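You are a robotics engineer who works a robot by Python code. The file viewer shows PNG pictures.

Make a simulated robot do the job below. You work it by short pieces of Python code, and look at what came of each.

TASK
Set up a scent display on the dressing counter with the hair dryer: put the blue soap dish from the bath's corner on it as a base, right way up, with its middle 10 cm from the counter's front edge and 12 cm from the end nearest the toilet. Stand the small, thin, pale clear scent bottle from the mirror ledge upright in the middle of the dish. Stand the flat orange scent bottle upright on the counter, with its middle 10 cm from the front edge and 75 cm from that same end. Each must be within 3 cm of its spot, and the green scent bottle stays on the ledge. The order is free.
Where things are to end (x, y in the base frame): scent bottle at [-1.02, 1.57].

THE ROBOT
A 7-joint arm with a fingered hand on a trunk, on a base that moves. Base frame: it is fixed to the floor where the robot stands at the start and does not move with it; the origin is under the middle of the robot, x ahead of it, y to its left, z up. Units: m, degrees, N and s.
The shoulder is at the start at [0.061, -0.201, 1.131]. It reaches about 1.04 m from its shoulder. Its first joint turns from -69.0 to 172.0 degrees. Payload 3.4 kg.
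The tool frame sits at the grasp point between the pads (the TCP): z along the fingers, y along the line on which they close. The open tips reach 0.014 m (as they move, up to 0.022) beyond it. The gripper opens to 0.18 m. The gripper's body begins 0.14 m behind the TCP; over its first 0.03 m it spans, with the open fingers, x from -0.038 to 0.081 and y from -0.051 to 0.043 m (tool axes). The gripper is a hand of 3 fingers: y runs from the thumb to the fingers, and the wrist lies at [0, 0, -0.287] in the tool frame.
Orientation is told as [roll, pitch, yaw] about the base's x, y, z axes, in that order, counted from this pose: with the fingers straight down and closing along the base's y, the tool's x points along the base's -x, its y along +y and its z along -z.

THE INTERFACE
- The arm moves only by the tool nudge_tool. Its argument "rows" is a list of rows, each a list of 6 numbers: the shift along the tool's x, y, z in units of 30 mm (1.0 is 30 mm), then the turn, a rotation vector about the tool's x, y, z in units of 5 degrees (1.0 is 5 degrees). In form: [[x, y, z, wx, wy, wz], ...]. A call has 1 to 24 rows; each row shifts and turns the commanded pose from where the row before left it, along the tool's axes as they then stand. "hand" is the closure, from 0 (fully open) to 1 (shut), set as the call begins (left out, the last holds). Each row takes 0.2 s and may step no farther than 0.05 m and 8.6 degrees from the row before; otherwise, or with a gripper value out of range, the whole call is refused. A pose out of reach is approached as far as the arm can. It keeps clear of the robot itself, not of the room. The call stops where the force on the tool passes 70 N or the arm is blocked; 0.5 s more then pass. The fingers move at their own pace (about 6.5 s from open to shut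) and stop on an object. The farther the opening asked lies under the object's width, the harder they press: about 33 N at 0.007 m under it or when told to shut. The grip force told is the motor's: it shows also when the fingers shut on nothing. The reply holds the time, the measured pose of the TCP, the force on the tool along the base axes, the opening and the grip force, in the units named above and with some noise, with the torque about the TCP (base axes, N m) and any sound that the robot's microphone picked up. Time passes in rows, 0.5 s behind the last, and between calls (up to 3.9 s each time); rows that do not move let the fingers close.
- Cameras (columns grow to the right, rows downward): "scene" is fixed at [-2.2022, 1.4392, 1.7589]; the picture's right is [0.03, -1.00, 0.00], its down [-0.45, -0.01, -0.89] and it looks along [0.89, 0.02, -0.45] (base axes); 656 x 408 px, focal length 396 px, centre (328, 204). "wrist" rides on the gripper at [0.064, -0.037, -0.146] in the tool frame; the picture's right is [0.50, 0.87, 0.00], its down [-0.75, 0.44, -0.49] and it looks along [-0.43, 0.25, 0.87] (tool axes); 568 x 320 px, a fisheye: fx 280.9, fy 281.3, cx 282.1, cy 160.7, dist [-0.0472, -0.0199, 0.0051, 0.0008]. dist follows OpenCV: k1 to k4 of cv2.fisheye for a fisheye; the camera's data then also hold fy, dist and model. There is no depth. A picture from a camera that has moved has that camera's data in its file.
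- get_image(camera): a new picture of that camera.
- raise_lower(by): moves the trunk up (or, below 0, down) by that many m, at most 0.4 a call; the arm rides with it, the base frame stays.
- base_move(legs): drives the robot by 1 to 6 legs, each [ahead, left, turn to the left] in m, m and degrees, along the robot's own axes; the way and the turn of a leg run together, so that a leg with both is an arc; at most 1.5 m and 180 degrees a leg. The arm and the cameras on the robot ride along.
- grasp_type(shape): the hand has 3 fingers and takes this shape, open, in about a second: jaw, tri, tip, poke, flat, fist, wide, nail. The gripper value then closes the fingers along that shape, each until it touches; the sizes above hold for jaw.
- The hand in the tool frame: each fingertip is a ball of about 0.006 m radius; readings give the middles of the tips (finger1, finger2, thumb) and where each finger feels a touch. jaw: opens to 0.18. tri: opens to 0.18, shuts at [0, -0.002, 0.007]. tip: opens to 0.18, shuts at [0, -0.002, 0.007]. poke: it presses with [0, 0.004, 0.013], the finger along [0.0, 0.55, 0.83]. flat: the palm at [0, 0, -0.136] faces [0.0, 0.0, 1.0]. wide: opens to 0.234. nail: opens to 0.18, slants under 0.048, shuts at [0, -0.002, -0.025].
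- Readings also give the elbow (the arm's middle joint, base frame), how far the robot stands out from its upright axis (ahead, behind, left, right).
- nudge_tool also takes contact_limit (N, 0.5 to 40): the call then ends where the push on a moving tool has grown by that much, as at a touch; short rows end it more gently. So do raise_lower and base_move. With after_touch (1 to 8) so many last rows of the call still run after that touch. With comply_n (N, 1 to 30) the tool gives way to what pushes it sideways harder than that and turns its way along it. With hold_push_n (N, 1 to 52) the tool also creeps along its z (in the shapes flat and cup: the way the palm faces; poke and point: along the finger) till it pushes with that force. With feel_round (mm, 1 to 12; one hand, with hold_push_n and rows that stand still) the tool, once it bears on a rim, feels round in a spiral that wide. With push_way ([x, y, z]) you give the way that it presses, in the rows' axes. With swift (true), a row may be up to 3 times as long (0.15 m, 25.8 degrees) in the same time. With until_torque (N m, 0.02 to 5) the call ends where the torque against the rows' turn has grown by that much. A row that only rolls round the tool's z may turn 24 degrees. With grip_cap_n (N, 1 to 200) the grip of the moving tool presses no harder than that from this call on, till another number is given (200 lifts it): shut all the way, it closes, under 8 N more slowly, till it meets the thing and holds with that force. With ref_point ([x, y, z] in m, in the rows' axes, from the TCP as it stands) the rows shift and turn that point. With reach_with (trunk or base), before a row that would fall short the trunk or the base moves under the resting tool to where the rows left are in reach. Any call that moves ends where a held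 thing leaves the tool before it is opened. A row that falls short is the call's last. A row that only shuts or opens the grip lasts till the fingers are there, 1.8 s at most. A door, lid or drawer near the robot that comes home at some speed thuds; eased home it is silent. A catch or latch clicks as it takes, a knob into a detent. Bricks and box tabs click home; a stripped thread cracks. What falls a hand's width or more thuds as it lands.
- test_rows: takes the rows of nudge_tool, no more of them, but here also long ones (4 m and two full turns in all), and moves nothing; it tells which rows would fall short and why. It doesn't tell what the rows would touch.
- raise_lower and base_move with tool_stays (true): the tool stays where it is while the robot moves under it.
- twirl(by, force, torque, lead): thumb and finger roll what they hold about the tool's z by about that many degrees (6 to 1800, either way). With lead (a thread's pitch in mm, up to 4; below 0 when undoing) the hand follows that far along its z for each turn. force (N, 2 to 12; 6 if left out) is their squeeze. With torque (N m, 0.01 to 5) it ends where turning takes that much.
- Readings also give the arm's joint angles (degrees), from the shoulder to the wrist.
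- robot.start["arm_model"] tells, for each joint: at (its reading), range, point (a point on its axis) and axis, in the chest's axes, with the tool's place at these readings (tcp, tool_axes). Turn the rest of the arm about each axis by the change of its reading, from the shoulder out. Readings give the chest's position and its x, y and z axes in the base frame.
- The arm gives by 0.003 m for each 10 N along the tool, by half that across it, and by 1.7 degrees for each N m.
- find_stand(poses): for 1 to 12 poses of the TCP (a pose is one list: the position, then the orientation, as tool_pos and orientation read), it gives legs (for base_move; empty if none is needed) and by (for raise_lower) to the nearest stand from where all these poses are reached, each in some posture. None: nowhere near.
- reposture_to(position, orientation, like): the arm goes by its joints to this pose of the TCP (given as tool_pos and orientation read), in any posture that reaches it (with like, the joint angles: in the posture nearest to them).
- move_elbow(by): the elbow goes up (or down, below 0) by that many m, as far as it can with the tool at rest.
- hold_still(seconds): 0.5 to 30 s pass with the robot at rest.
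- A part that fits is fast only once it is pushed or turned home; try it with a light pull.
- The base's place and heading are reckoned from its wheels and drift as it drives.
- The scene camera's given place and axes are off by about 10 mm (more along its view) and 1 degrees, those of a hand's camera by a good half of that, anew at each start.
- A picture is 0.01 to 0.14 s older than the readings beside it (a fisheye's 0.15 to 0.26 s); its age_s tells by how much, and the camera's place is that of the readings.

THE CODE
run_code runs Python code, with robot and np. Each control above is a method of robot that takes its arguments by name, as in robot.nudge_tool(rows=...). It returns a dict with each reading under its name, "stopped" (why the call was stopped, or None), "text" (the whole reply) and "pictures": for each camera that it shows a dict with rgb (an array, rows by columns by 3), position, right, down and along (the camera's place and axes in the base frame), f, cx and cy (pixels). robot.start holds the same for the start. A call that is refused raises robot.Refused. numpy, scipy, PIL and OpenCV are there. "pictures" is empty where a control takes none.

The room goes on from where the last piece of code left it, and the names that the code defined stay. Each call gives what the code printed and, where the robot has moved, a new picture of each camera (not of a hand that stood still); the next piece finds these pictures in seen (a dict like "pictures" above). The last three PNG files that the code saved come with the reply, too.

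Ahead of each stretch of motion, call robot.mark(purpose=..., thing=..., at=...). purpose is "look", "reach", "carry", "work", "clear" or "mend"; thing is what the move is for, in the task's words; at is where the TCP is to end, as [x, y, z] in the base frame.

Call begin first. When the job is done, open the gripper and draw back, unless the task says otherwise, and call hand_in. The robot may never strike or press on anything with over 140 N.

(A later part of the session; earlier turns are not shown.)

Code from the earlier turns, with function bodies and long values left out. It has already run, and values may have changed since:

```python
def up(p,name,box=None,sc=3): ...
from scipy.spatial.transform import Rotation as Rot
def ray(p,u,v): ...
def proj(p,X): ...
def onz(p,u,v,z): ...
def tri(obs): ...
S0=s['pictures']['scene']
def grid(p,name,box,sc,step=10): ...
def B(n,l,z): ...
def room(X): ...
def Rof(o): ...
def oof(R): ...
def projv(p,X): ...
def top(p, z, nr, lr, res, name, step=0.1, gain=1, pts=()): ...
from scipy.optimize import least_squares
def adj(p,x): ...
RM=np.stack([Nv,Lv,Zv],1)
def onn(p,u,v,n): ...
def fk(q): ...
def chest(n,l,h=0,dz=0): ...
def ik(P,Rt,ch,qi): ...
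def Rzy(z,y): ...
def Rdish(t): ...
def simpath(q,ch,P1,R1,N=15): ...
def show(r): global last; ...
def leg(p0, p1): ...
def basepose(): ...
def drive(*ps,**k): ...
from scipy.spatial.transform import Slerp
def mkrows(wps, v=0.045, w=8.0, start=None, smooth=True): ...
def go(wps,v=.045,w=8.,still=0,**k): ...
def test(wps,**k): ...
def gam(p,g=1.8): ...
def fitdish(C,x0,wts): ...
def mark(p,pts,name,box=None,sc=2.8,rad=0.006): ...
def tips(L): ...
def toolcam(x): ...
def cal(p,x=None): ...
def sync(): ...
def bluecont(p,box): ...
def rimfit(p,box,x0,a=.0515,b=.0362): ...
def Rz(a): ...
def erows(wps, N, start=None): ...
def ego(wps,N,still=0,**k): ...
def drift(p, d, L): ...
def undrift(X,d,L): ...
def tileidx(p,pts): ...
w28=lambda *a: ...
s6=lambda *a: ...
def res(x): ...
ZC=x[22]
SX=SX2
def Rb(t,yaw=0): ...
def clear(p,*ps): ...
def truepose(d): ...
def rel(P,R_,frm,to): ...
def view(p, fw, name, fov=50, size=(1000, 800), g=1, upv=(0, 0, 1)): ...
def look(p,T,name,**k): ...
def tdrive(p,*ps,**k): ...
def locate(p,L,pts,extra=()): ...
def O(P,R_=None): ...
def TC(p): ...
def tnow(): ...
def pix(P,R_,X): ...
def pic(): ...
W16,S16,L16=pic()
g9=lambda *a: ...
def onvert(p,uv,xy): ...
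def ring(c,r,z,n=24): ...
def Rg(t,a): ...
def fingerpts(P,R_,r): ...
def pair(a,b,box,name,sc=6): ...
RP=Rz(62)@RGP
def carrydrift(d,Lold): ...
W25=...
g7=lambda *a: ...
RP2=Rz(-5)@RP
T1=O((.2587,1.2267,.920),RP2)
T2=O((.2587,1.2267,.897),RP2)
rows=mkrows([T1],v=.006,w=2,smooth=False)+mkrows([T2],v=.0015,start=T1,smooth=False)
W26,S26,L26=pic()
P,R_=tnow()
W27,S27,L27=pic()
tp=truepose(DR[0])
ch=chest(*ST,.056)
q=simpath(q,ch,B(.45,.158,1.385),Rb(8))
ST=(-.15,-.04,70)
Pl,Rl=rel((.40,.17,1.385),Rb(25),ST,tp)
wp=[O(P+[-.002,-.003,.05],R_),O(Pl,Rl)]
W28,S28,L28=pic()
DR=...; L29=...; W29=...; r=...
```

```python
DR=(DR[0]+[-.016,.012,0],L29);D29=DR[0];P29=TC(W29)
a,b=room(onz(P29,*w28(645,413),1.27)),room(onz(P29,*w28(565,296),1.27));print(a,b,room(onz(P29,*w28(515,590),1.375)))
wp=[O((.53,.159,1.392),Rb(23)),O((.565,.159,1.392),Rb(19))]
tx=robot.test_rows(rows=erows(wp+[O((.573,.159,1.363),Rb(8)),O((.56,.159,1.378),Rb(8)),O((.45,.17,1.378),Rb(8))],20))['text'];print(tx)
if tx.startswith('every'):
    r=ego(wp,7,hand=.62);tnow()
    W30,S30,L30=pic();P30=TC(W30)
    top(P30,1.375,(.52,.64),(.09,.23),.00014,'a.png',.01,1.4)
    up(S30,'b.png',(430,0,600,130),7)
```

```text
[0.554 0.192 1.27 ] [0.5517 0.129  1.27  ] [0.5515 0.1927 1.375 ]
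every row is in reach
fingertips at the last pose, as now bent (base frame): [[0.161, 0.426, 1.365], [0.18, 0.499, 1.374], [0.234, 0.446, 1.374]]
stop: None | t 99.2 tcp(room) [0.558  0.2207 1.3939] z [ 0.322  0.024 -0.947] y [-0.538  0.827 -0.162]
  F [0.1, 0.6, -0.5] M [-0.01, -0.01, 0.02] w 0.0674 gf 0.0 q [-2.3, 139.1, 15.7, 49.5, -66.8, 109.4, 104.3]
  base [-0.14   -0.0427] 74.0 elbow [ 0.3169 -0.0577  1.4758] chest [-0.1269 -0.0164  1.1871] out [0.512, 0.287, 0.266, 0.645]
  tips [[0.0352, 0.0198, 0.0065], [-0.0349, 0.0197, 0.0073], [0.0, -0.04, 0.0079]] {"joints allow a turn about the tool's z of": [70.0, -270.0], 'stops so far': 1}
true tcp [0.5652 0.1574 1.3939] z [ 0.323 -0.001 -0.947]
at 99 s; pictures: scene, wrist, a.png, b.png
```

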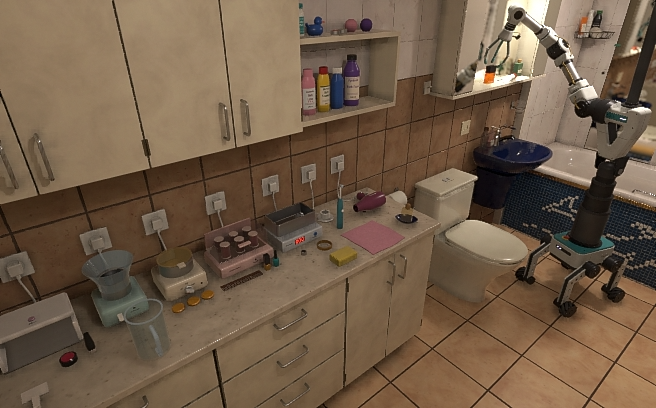

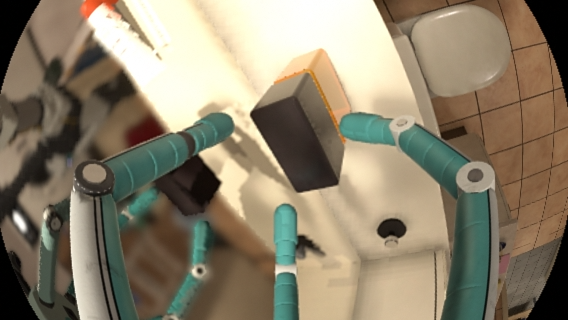

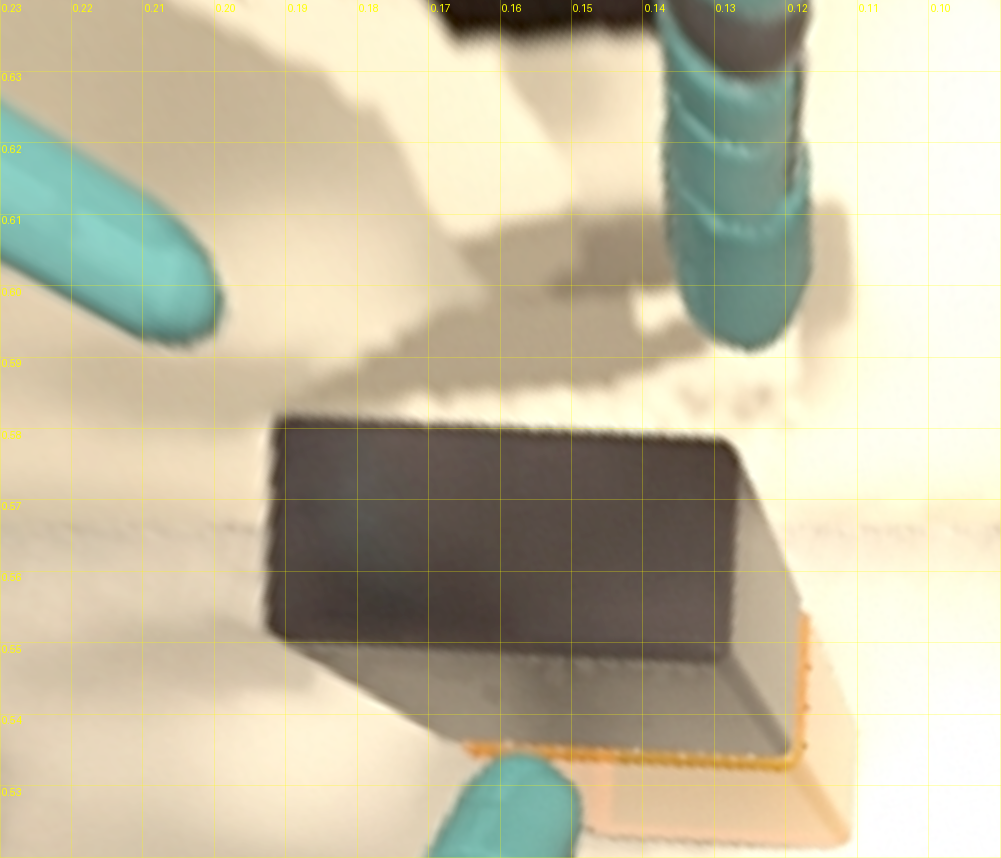

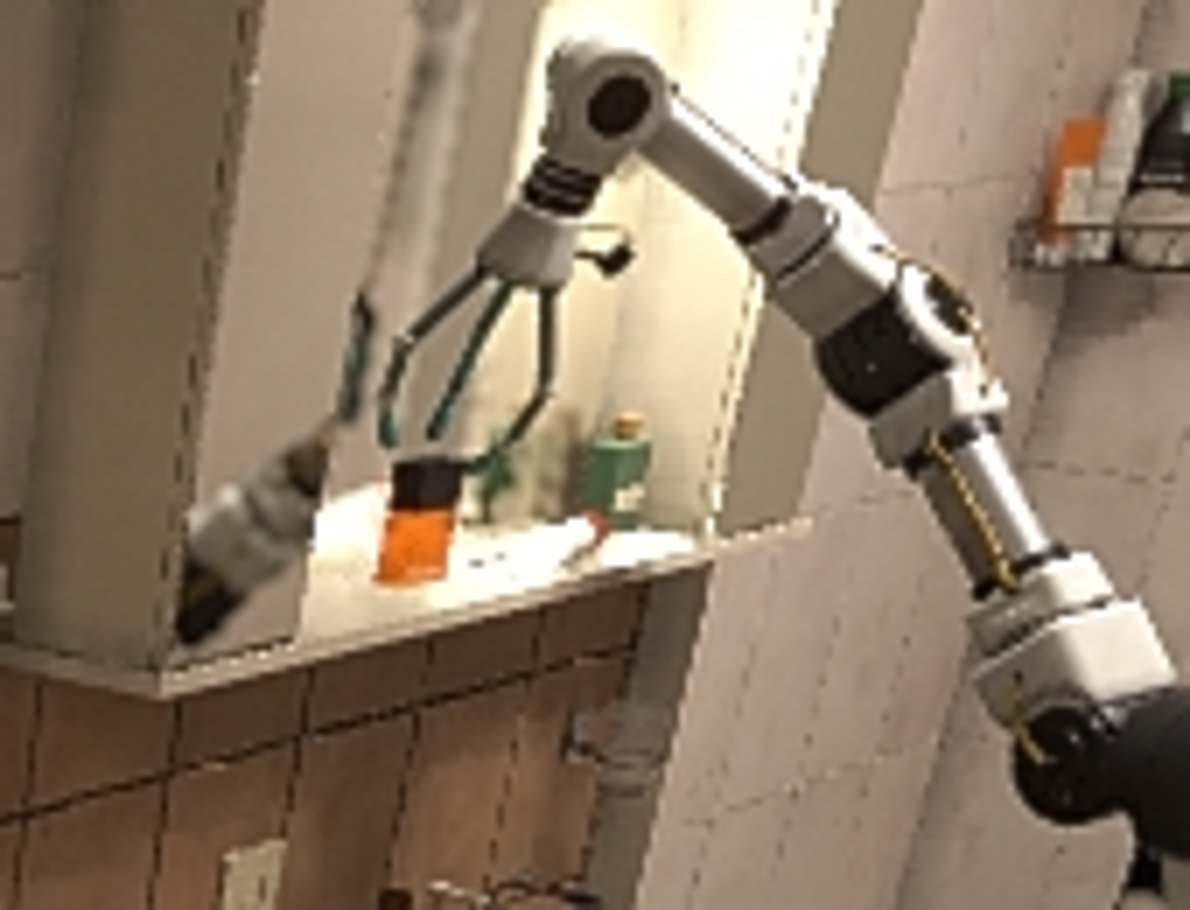

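```python
RG=Rg(8,-3);G=np.array([.571,.159,1.362])
robot.mark(purpose='reach',thing='flat orange scent bottle',at=list(B(*O(G)[0])))
r=ego([O(G+[0,0,.022],Rg(13,-2)),O(G,RG)],7);tnow()
W31,S31,L31=pic();P31=TC(W31)
tt=[room(drift(t,*DR)) for t in tips(L31)];print(tt)
top(P31,1.375,(.52,.64),(.09,.23),.00014,'a.png',.01,1.4,pts=[t[:2] for t in tt])
```

```text
stop: None | t 101.7 tcp(room) [0.5637 0.2228 1.3615] z [ 0.144  0.008 -0.989] y [-0.52   0.852 -0.069]
  F [0.4, -0.1, 0.1] M [-0.01, 0.02, 0.0] w 0.0674 gf 0.1 q [-9.2, 137.1, 15.7, 40.5, -61.1, 114.3, 102.6]
  base [-0.1399 -0.0426] 74.0 elbow [ 0.3361 -0.0257  1.4604] chest [-0.1267 -0.0164  1.1871] out [0.52, 0.286, 0.266, 0.68]
  tips [[0.0352, 0.0198, 0.0065], [-0.0349, 0.0197, 0.0073], [0.0, -0.04, 0.0079]] {"joints allow a turn about the tool's z of": [70.0, -270.0], 'stops so far': 1}
true tcp [0.571  0.1591 1.3615] z [ 0.145 -0.004 -0.989]
[array([0.532 , 0.1606, 1.3492]), array([0.5939, 0.1925, 1.3573]), array([0.5902, 0.1235, 1.3565])]
at 102 s; pictures: scene, wrist, a.png
```

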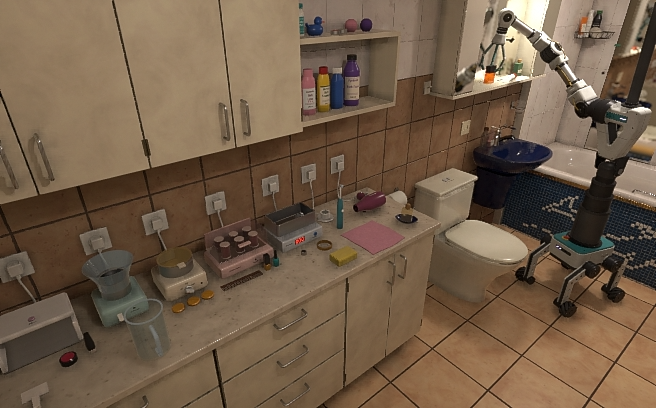

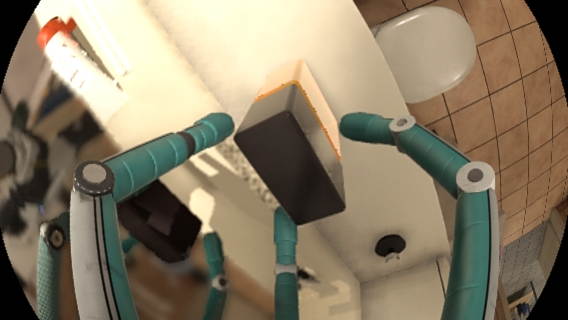

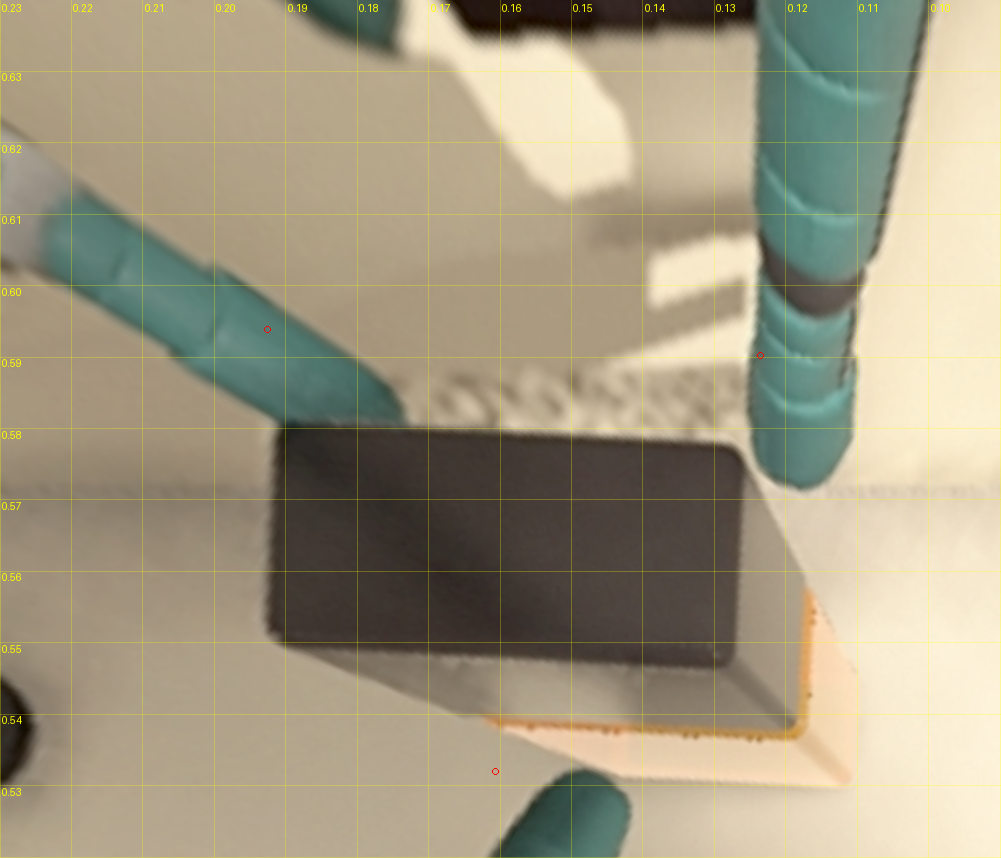

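```python
r=show(robot.nudge_tool(rows=[[0]*6]*6,hand=.85,grip_cap_n=20));tnow()
W32,S32,L32=pic();P32=TC(W32)
tt=[room(drift(t,*DR)) for t in tips(L32)];print(tt)
top(P32,1.375,(.52,.64),(.09,.23),.00014,'a.png',.01,1.4,pts=[t[:2] for t in tt])
```

```text
stop: None | t 104.4 tcp(room) [0.5642 0.2239 1.3603] z [ 0.144  0.008 -0.989] y [-0.52   0.852 -0.069]
  F [0.5, -1.1, -0.7] M [-0.03, 0.03, -0.04] w 0.0305 gf 16.6 q [-9.2, 137.1, 15.7, 40.6, -61.2, 114.2, 102.6]
  base [-0.14   -0.0427] 74.0 elbow [ 0.3361 -0.0257  1.4604] chest [-0.1265 -0.0163  1.1871] out [0.506, 0.286, 0.266, 0.681]
  tips [[0.0251, 0.02, 0.0082], [-0.0069, -0.0028, 0.0019], [-0.0007, -0.0117, 0.0042]] {'mean force': [0.04, 0.06, -0.14], 'touch': [[0.0226, 0.0166, 0.0084], [-0.0045, -0.0009, 0.0028], [0.0023, -0.0092, 0.0041]], "joints allow a turn about the tool's z of": [70.0, -270.0], 'stops so far': 1}
true tcp [0.5716 0.1602 1.3603] z [ 0.145 -0.004 -0.989]
[array([0.5417, 0.1665, 1.3476]), array([0.5793, 0.1608, 1.3595]), array([0.5781, 0.15  , 1.357 ])]
at 104 s; pictures: scene, wrist, a.png
```

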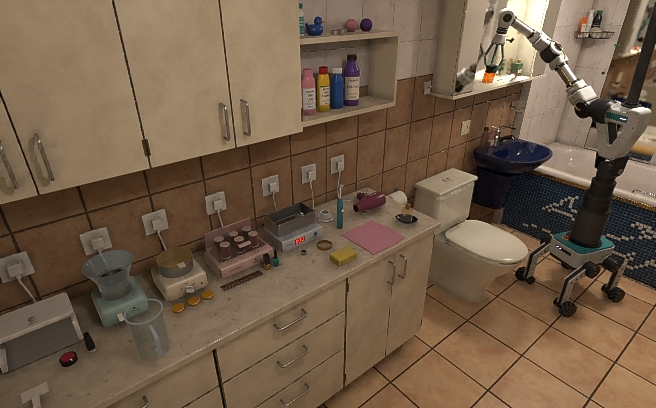

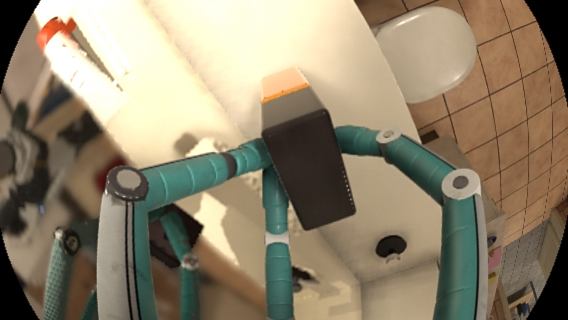

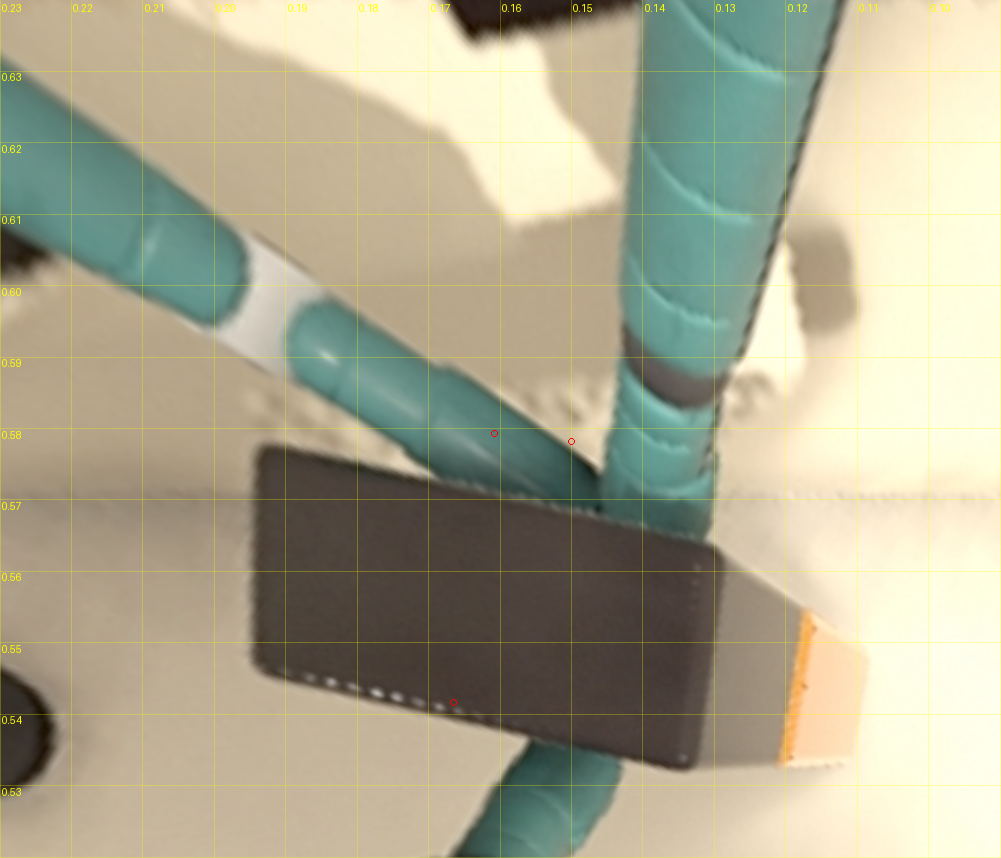

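```python
grid(gam(W32,1.6),'a.png',(240,55,380,240),6.5)
grid(gam(W31,1.6),'b.png',(225,50,365,235),6.5)
pair(S31,S32,(470,45,520,95),'c.png',14)
```

```text
at 104 s; pictures: a.png, b.png, c.png
```

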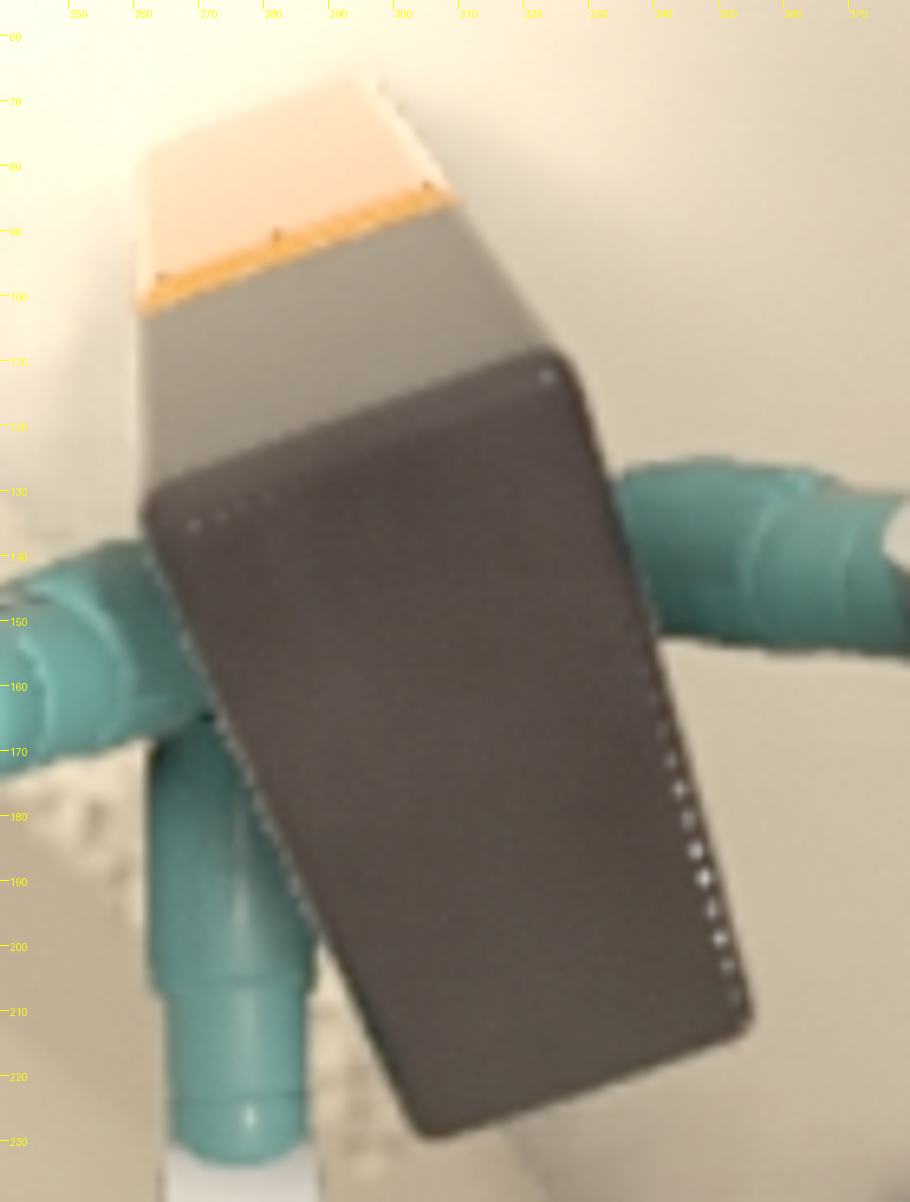

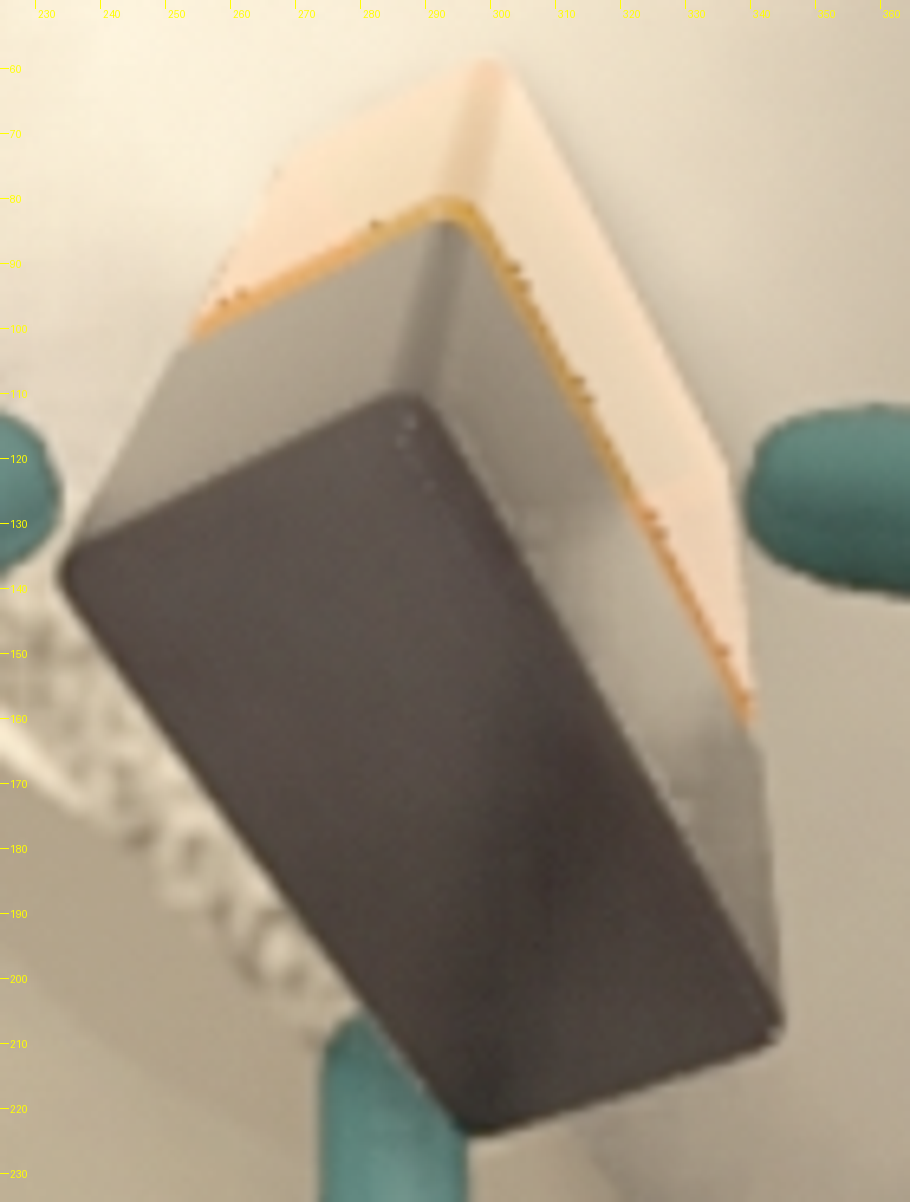

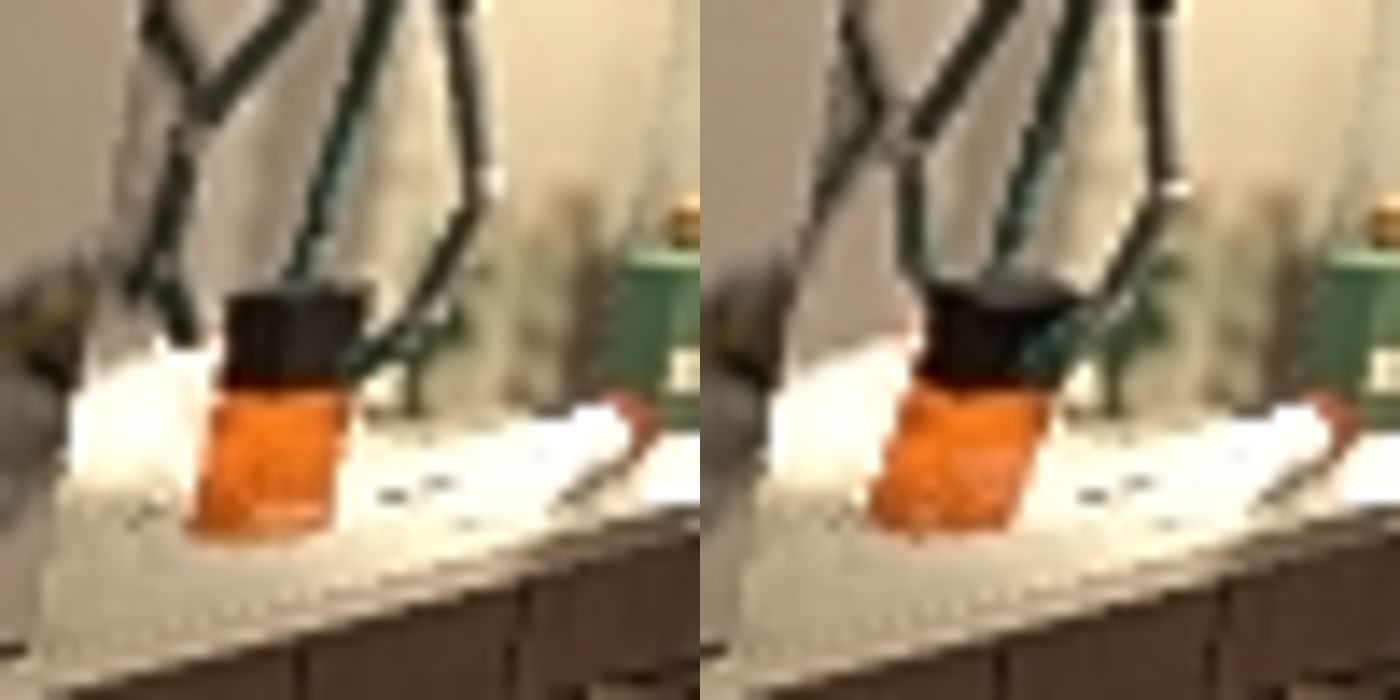

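```python
SG=np.array([[1,-1,1],[-1,-1,1],[-1,1,1],[1,1,1],[1,-1,0],[-1,-1,0],[-1,1,0]],float)
def boxpts(x,dim): return (SG*dim)@Rot.from_rotvec(x[3:6]).as_matrix().T+x[:3]
uv31=np.array([(48,565),(413,381),(792,1037),(473,1143),(287,152),(493,48),(730,463)])/6.5-.5+[225,50]
f=least_squares(lambda x:np.ravel([proj(P31,B(*X))-uv for X,uv in zip(boxpts(np.r_[x[:2],1.27,0,0,x[2]],x[3:]),uv31)]),[.564,.159,0,.0155,.0325,.105]);print(f.x,f.fun.round(1));DIM=f.x[3:]
def boxfit(p,uv,x0):
    f=least_squares(lambda x:np.ravel([proj(p,B(*X))-u for X,u in zip(boxpts(x,DIM),uv)]),x0)
    Q=Rot.from_rotvec(f.x[3:]).as_matrix();print('foot',f.x[:3],'up',Q[:,2],'lean',np.degrees(np.arccos(Q[2,2])).round(1),'yaw',np.degrees(np.arctan2(Q[1,0],Q[0,0])).round(1),f.fun.round(1));return f.x[:3],Q
boxfit(P31,uv31,[.564,.159,1.27,0,0,0]);boxfit(P31,uv31[:6],[.564,.159,1.27,0,0,0])
uv32=np.array([(133,503),(568,336),(760,1032),(418,1146),(135,155),(368,63)])/6.5-.5+[240,55]
ft,Q=boxfit(P32,uv32,[.564,.159,1.27,0,0,0])
print((np.array([[1,-1,0],[-1,-1,0],[-1,1,0],[1,1,0]])*DIM)@Q.T+ft)
print([Q.T@(t-ft) for t in tt])
```

```text
[ 0.5634  0.1589 -0.045   0.0151  0.0323  0.1056] [-0.   0.2 -0.6  0.9 -0.3 -0.2 -0.1 -0.7 -0.2 -0.3  1.1 -1.4  0.9  0.9]
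foot [0.564  0.1588 1.2703] up [-0.0082 -0.0013  1.    ] lean 0.5 yaw -2.7 [ 0.1 -0.1 -0.2  0.4  0.1 -0.3  0.1 -0.4 -0.8  0.1  0.5 -1.   0.3  1.3]
foot [0.5641 0.1592 1.2705] up [-0.0098 -0.0059  0.9999] lean 0.7 yaw -2.7 [ 0.1 -0.2 -0.1  0.2  0.1  0.  -0.  -0.1 -0.7  0.6  0.7 -0.5]
foot [0.5757 0.1582 1.2729] up [-0.2076  0.0352  0.9776] lean 12.2 yaw -12.9 [ 0.2 -1.  -0.6  0.8 -0.2  0.2  0.9  0.3 -0.3 -0.6  0.1  0.3]
[[0.583  0.1234 1.2757]
 [0.5541 0.13   1.2693]
 [0.5684 0.1929 1.2701]
 [0.5972 0.1863 1.2764]]
[array([-0.0185,  0.0015,  0.0804]), array([0.021 , 0.0044, 0.084 ]), array([ 0.0218, -0.0064,  0.0815])]
at 104 s; pictures: none, as the robot has not moved
```

```python
PG,RGO=tnow()
SPOT=np.array([.249,1.856,ZC])
robot.mark(purpose='carry',thing='flat orange scent bottle',at=list(B(SPOT[0],SPOT[1],.91)))
r=ego([O(PG+[-.003,0,.012],RGO),O(PG+[-.028,.003,.018],RGO)],5,still=2);tnow()
W33,S33,L33=pic()
pair(gam(W32,1.5),gam(W33,1.5),(240,55,380,240),'a.png',5)
```

```text
true tcp [0.5716 0.1602 1.3603] z [ 0.145 -0.004 -0.989]
stop: None | t 106.3 tcp(room) [0.5354 0.2232 1.3775] z [ 0.138  0.012 -0.99 ] y [-0.521  0.851 -0.062]
  F [-0.2, 0.1, -1.6] M [0.03, -0.05, 0.02] w 0.0301 gf 15.6 q [-7.3, 138.6, 16.1, 42.8, -59.6, 115.9, 105.4]
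  base [-0.14   -0.0427] 74.0 elbow [ 0.3257 -0.0332  1.4691] chest [-0.1265 -0.0163  1.1871] out [0.499, 0.286, 0.266, 0.656]
  tips [[0.0264, 0.0164, 0.008], [-0.0073, -0.0042, 0.0023], [-0.0007, -0.0117, 0.0042]] {'mean force': [0.03, -0.23, -1.88], 'touch': [[0.024, 0.0151, 0.0083], [-0.0034, -0.0027, 0.004], [0.003, -0.0098, 0.0044]], "joints allow a turn about the tool's z of": [70.0, -270.0], 'stops so far': 1}
true tcp [0.5428 0.1618 1.3775] z [ 0.138  0.001 -0.99 ]
at 106 s; pictures: scene, wrist, a.png
```

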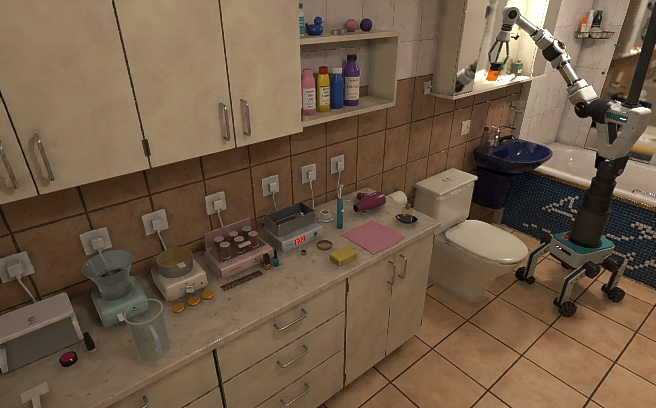

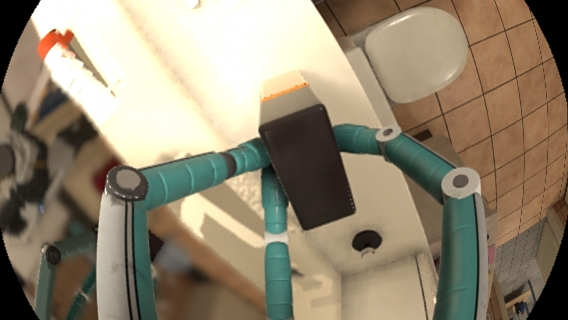

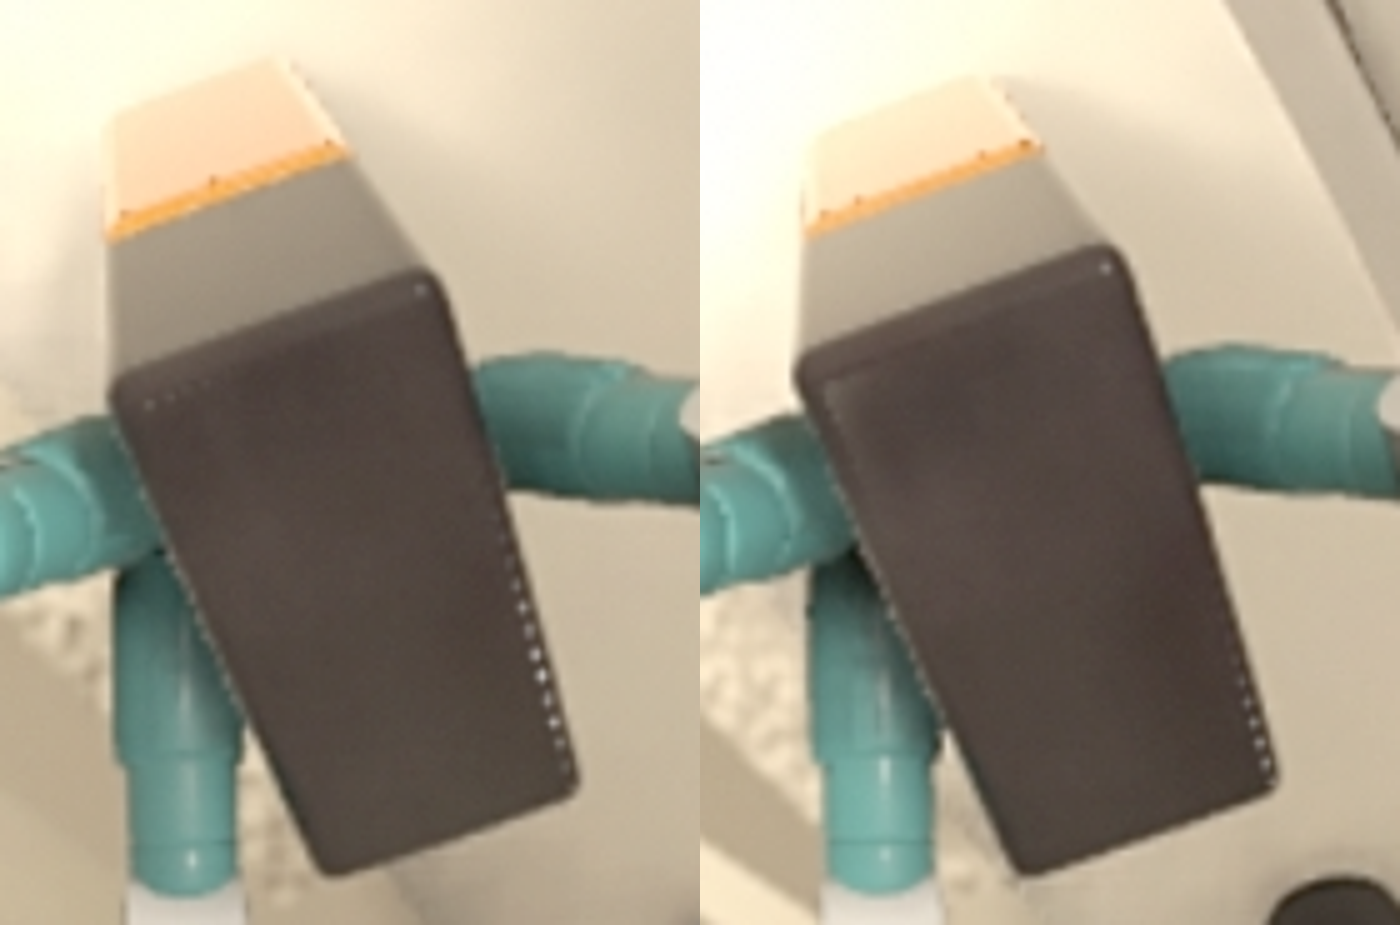

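```python
uv33=(np.array([(789,360),(1122,233),(1286,790),(1022,884),(806,140),(986,70)])-[700,0])/5-.5+[240,55]
P,R_=tnow();ft,Q=boxfit(TC(W33),uv33,[.55,.16,1.29,0,0,0])
RO=RM@Q.T@RM.T@R_;FOFF=Q.T@(ft-P);print(room(RO[:,2]),FOFF)
Rm=Slerp([0,1],Rot.from_matrix([R_,RO]))(.25).as_matrix()
wp=[O((.44,.17,1.374),R_),O((.37,.19,1.31),Rm),O((.34,.28,1.04),RO)]
tx=robot.test_rows(rows=erows(wp,19))['text'];print(tx)
tp=truepose(DR[0]);print(tp);clear(tp,(-.44,.10,70),(-.35,1.44,70))
if tx.startswith('every'):
    r=ego(wp,19);tnow()
    W34,S34,L34=pic();pair(gam(W33,1.5),gam(W34,1.5),(240,55,380,240),'a.png',5)
```

```text
true tcp [0.5428 0.1618 1.3775] z [ 0.138  0.001 -0.99 ]
foot [0.5475 0.1664 1.2913] up [-0.2174 -0.0234  0.9758] lean 12.6 yaw -12.5 [ 0.3 -0.6 -0.6  0.4  0.1  0.3  0.4  0.1 -0.  -0.4 -0.2  0.2]
[-0.0737 -0.0388 -0.9965] [-0.0144 -0.0004 -0.0852]
every row is in reach
fingertips at the last pose, as now bent (base frame): [[0.015, 0.433, 1.035], [0.039, 0.465, 1.038], [0.047, 0.457, 1.036]]
[-0.1514 -0.0503 69.4913]
[0.09 0.11 0.11 0.11 0.11 0.1  0.1  0.1  0.11 0.11 0.12 0.13 0.14 0.15] 0.094 min n -0.44
[0.13 0.09 0.09 0.11 0.14 0.17 0.2  0.21 0.19 0.18 0.17 0.17 0.16 0.15] 0.084 min n -0.44
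stop: None | t 110.5 tcp(room) [0.3239 0.3247 1.0399] z [-0.068 -0.048 -0.997] y [-0.689  0.725  0.012]
  F [0.3, 0.5, -1.0] M [0.06, -0.03, 0.0] w 0.0303 gf 15.8 q [-19.4, 128.4, 17.0, 97.9, -52.5, 78.0, 137.0]
  base [-0.1399 -0.0426] 74.0 elbow [ 0.3831 -0.0095  1.3995] chest [-0.1274 -0.0148  1.1879] out [0.562, 0.286, 0.266, 0.587]
  tips [[0.0284, 0.0159, 0.0087], [-0.0058, -0.003, 0.001], [-0.0007, -0.0117, 0.0042]] {'touch': [[0.0269, 0.0133, 0.0074], [-0.0033, -0.002, 0.0049], [0.0023, -0.0101, 0.0043]], "joints allow a turn about the tool's z of": [50.0, -320.0], 'stops so far': 1}
true tcp [0.3399 0.2795 1.0399] z [-0.071 -0.042 -0.997]
at 111 s; pictures: scene, wrist, a.png
```

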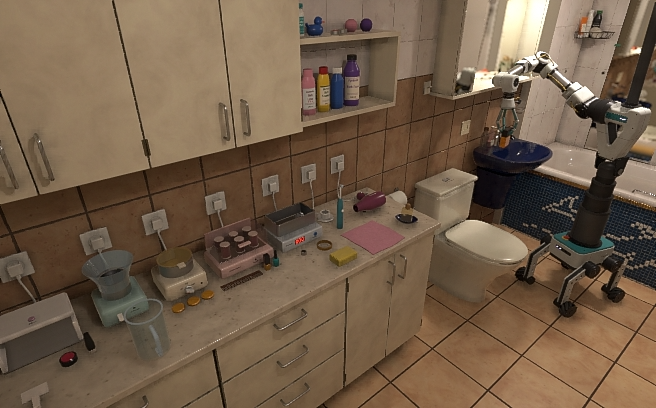

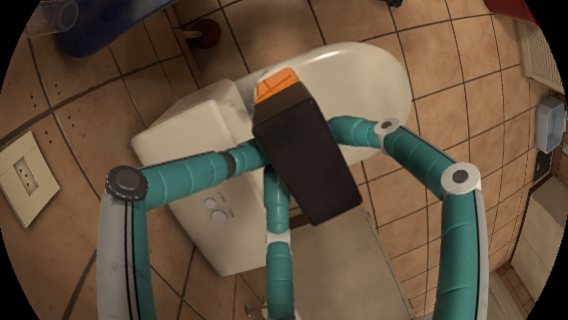

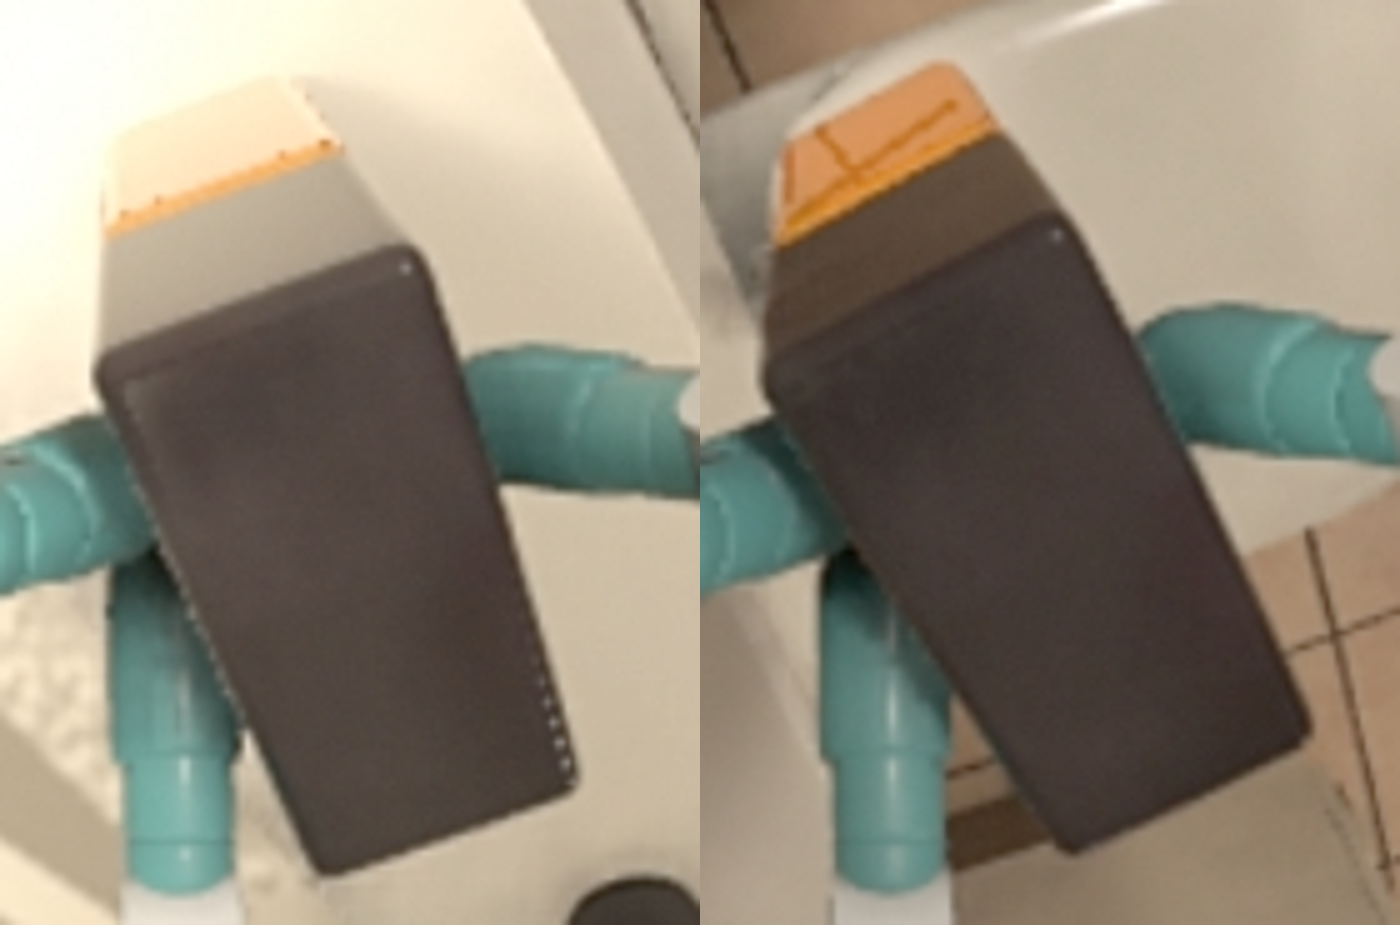

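```python
print([Q.T@(room(drift(t,*DR))-ft) for t in tips(L33)])
uv34=(np.array([(752,376),(1062,200),(1318,738),(1068,861),(786,138),(950,56)])-[700,0])/5-.5+[240,55]
P,R_=tnow();ft,Q=boxfit(TC(W34),uv34,[.33,.28,.95,0,0,0]);print(Q.T@(ft-P))
print([Q.T@(room(drift(t,*DR))-ft) for t in tips(L34)])
```

```text
[array([-0.0169, -0.0039,  0.0797]), array([0.0225, 0.0016, 0.0823]), array([ 0.022 , -0.0084,  0.0808])]
true tcp [0.3399 0.2795 1.0399] z [-0.071 -0.042 -0.997]
foot [0.3259 0.2765 0.9551] up [-0.0029  0.0082  1.    ] lean 0.5 yaw 7.8 [ 0.1 -1.1 -0.3  1.   0.4  0.1  0.  -0.  -0.5  0.9  0.3 -1. ]
[-0.0145 -0.0003 -0.0848]
[array([-0.0186, -0.001 ,  0.0787]), array([0.0209, 0.0008, 0.0833]), array([ 0.0208, -0.0094,  0.0803])]
at 111 s; pictures: none, as the robot has not moved
```

```python
r=tdrive(tp,(-.44,.10,70),(-.35,1.44,70))
W35,S35,L35=pic();DR=(carrydrift(*DR),L35);print(truepose(DR[0]));tnow()
pair(gam(W34,1.5),gam(W35,1.5),(240,55,380,240),'a.png',5)
top(TC(W35),ZC,(.05,.6),(1.45,2.25),.0006,'b.png',.05,pts=[SPOT[:2]])
top(adj(S0,SX),ZC,(.05,.6),(1.45,2.25),.0006,'c.png',.05,pts=[SPOT[:2]])
```

```text
legs [[0.041, 0.323, 0.509], [1.29, 0.374, 0.0]]
stop: None | t 119.9 tcp(room) [-0.0116  1.8218  1.04  ] z [-0.066 -0.05  -0.997] y [-0.7    0.714  0.01 ]
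  F [0.7, 0.4, -1.0] M [0.06, 0.0, -0.01] w 0.0305 gf 17.0 q [-19.3, 128.3, 17.0, 97.9, -52.6, 77.9, 137.0]
  base [-0.4689  1.4508] 75.0 elbow [0.0542 1.4865 1.3995] chest [-0.4578  1.4742  1.1866] out [0.562, 0.289, 0.265, 0.587]
  tips [[0.0321, 0.011, 0.0084], [-0.0051, -0.0019, 0.001], [-0.0001, -0.0121, 0.0035]] {'touch': [[0.0286, 0.0091, 0.0078], [-0.0013, -0.0022, 0.0022], [0.0028, -0.0112, 0.0051]], 'stops so far': 1}
[-0.3619  1.4645 70.4913]
true tcp [0.1232 1.7984 1.04  ] z [-0.07  -0.045 -0.997]
at 120 s; pictures: scene, wrist, a.png, b.png, c.png
```

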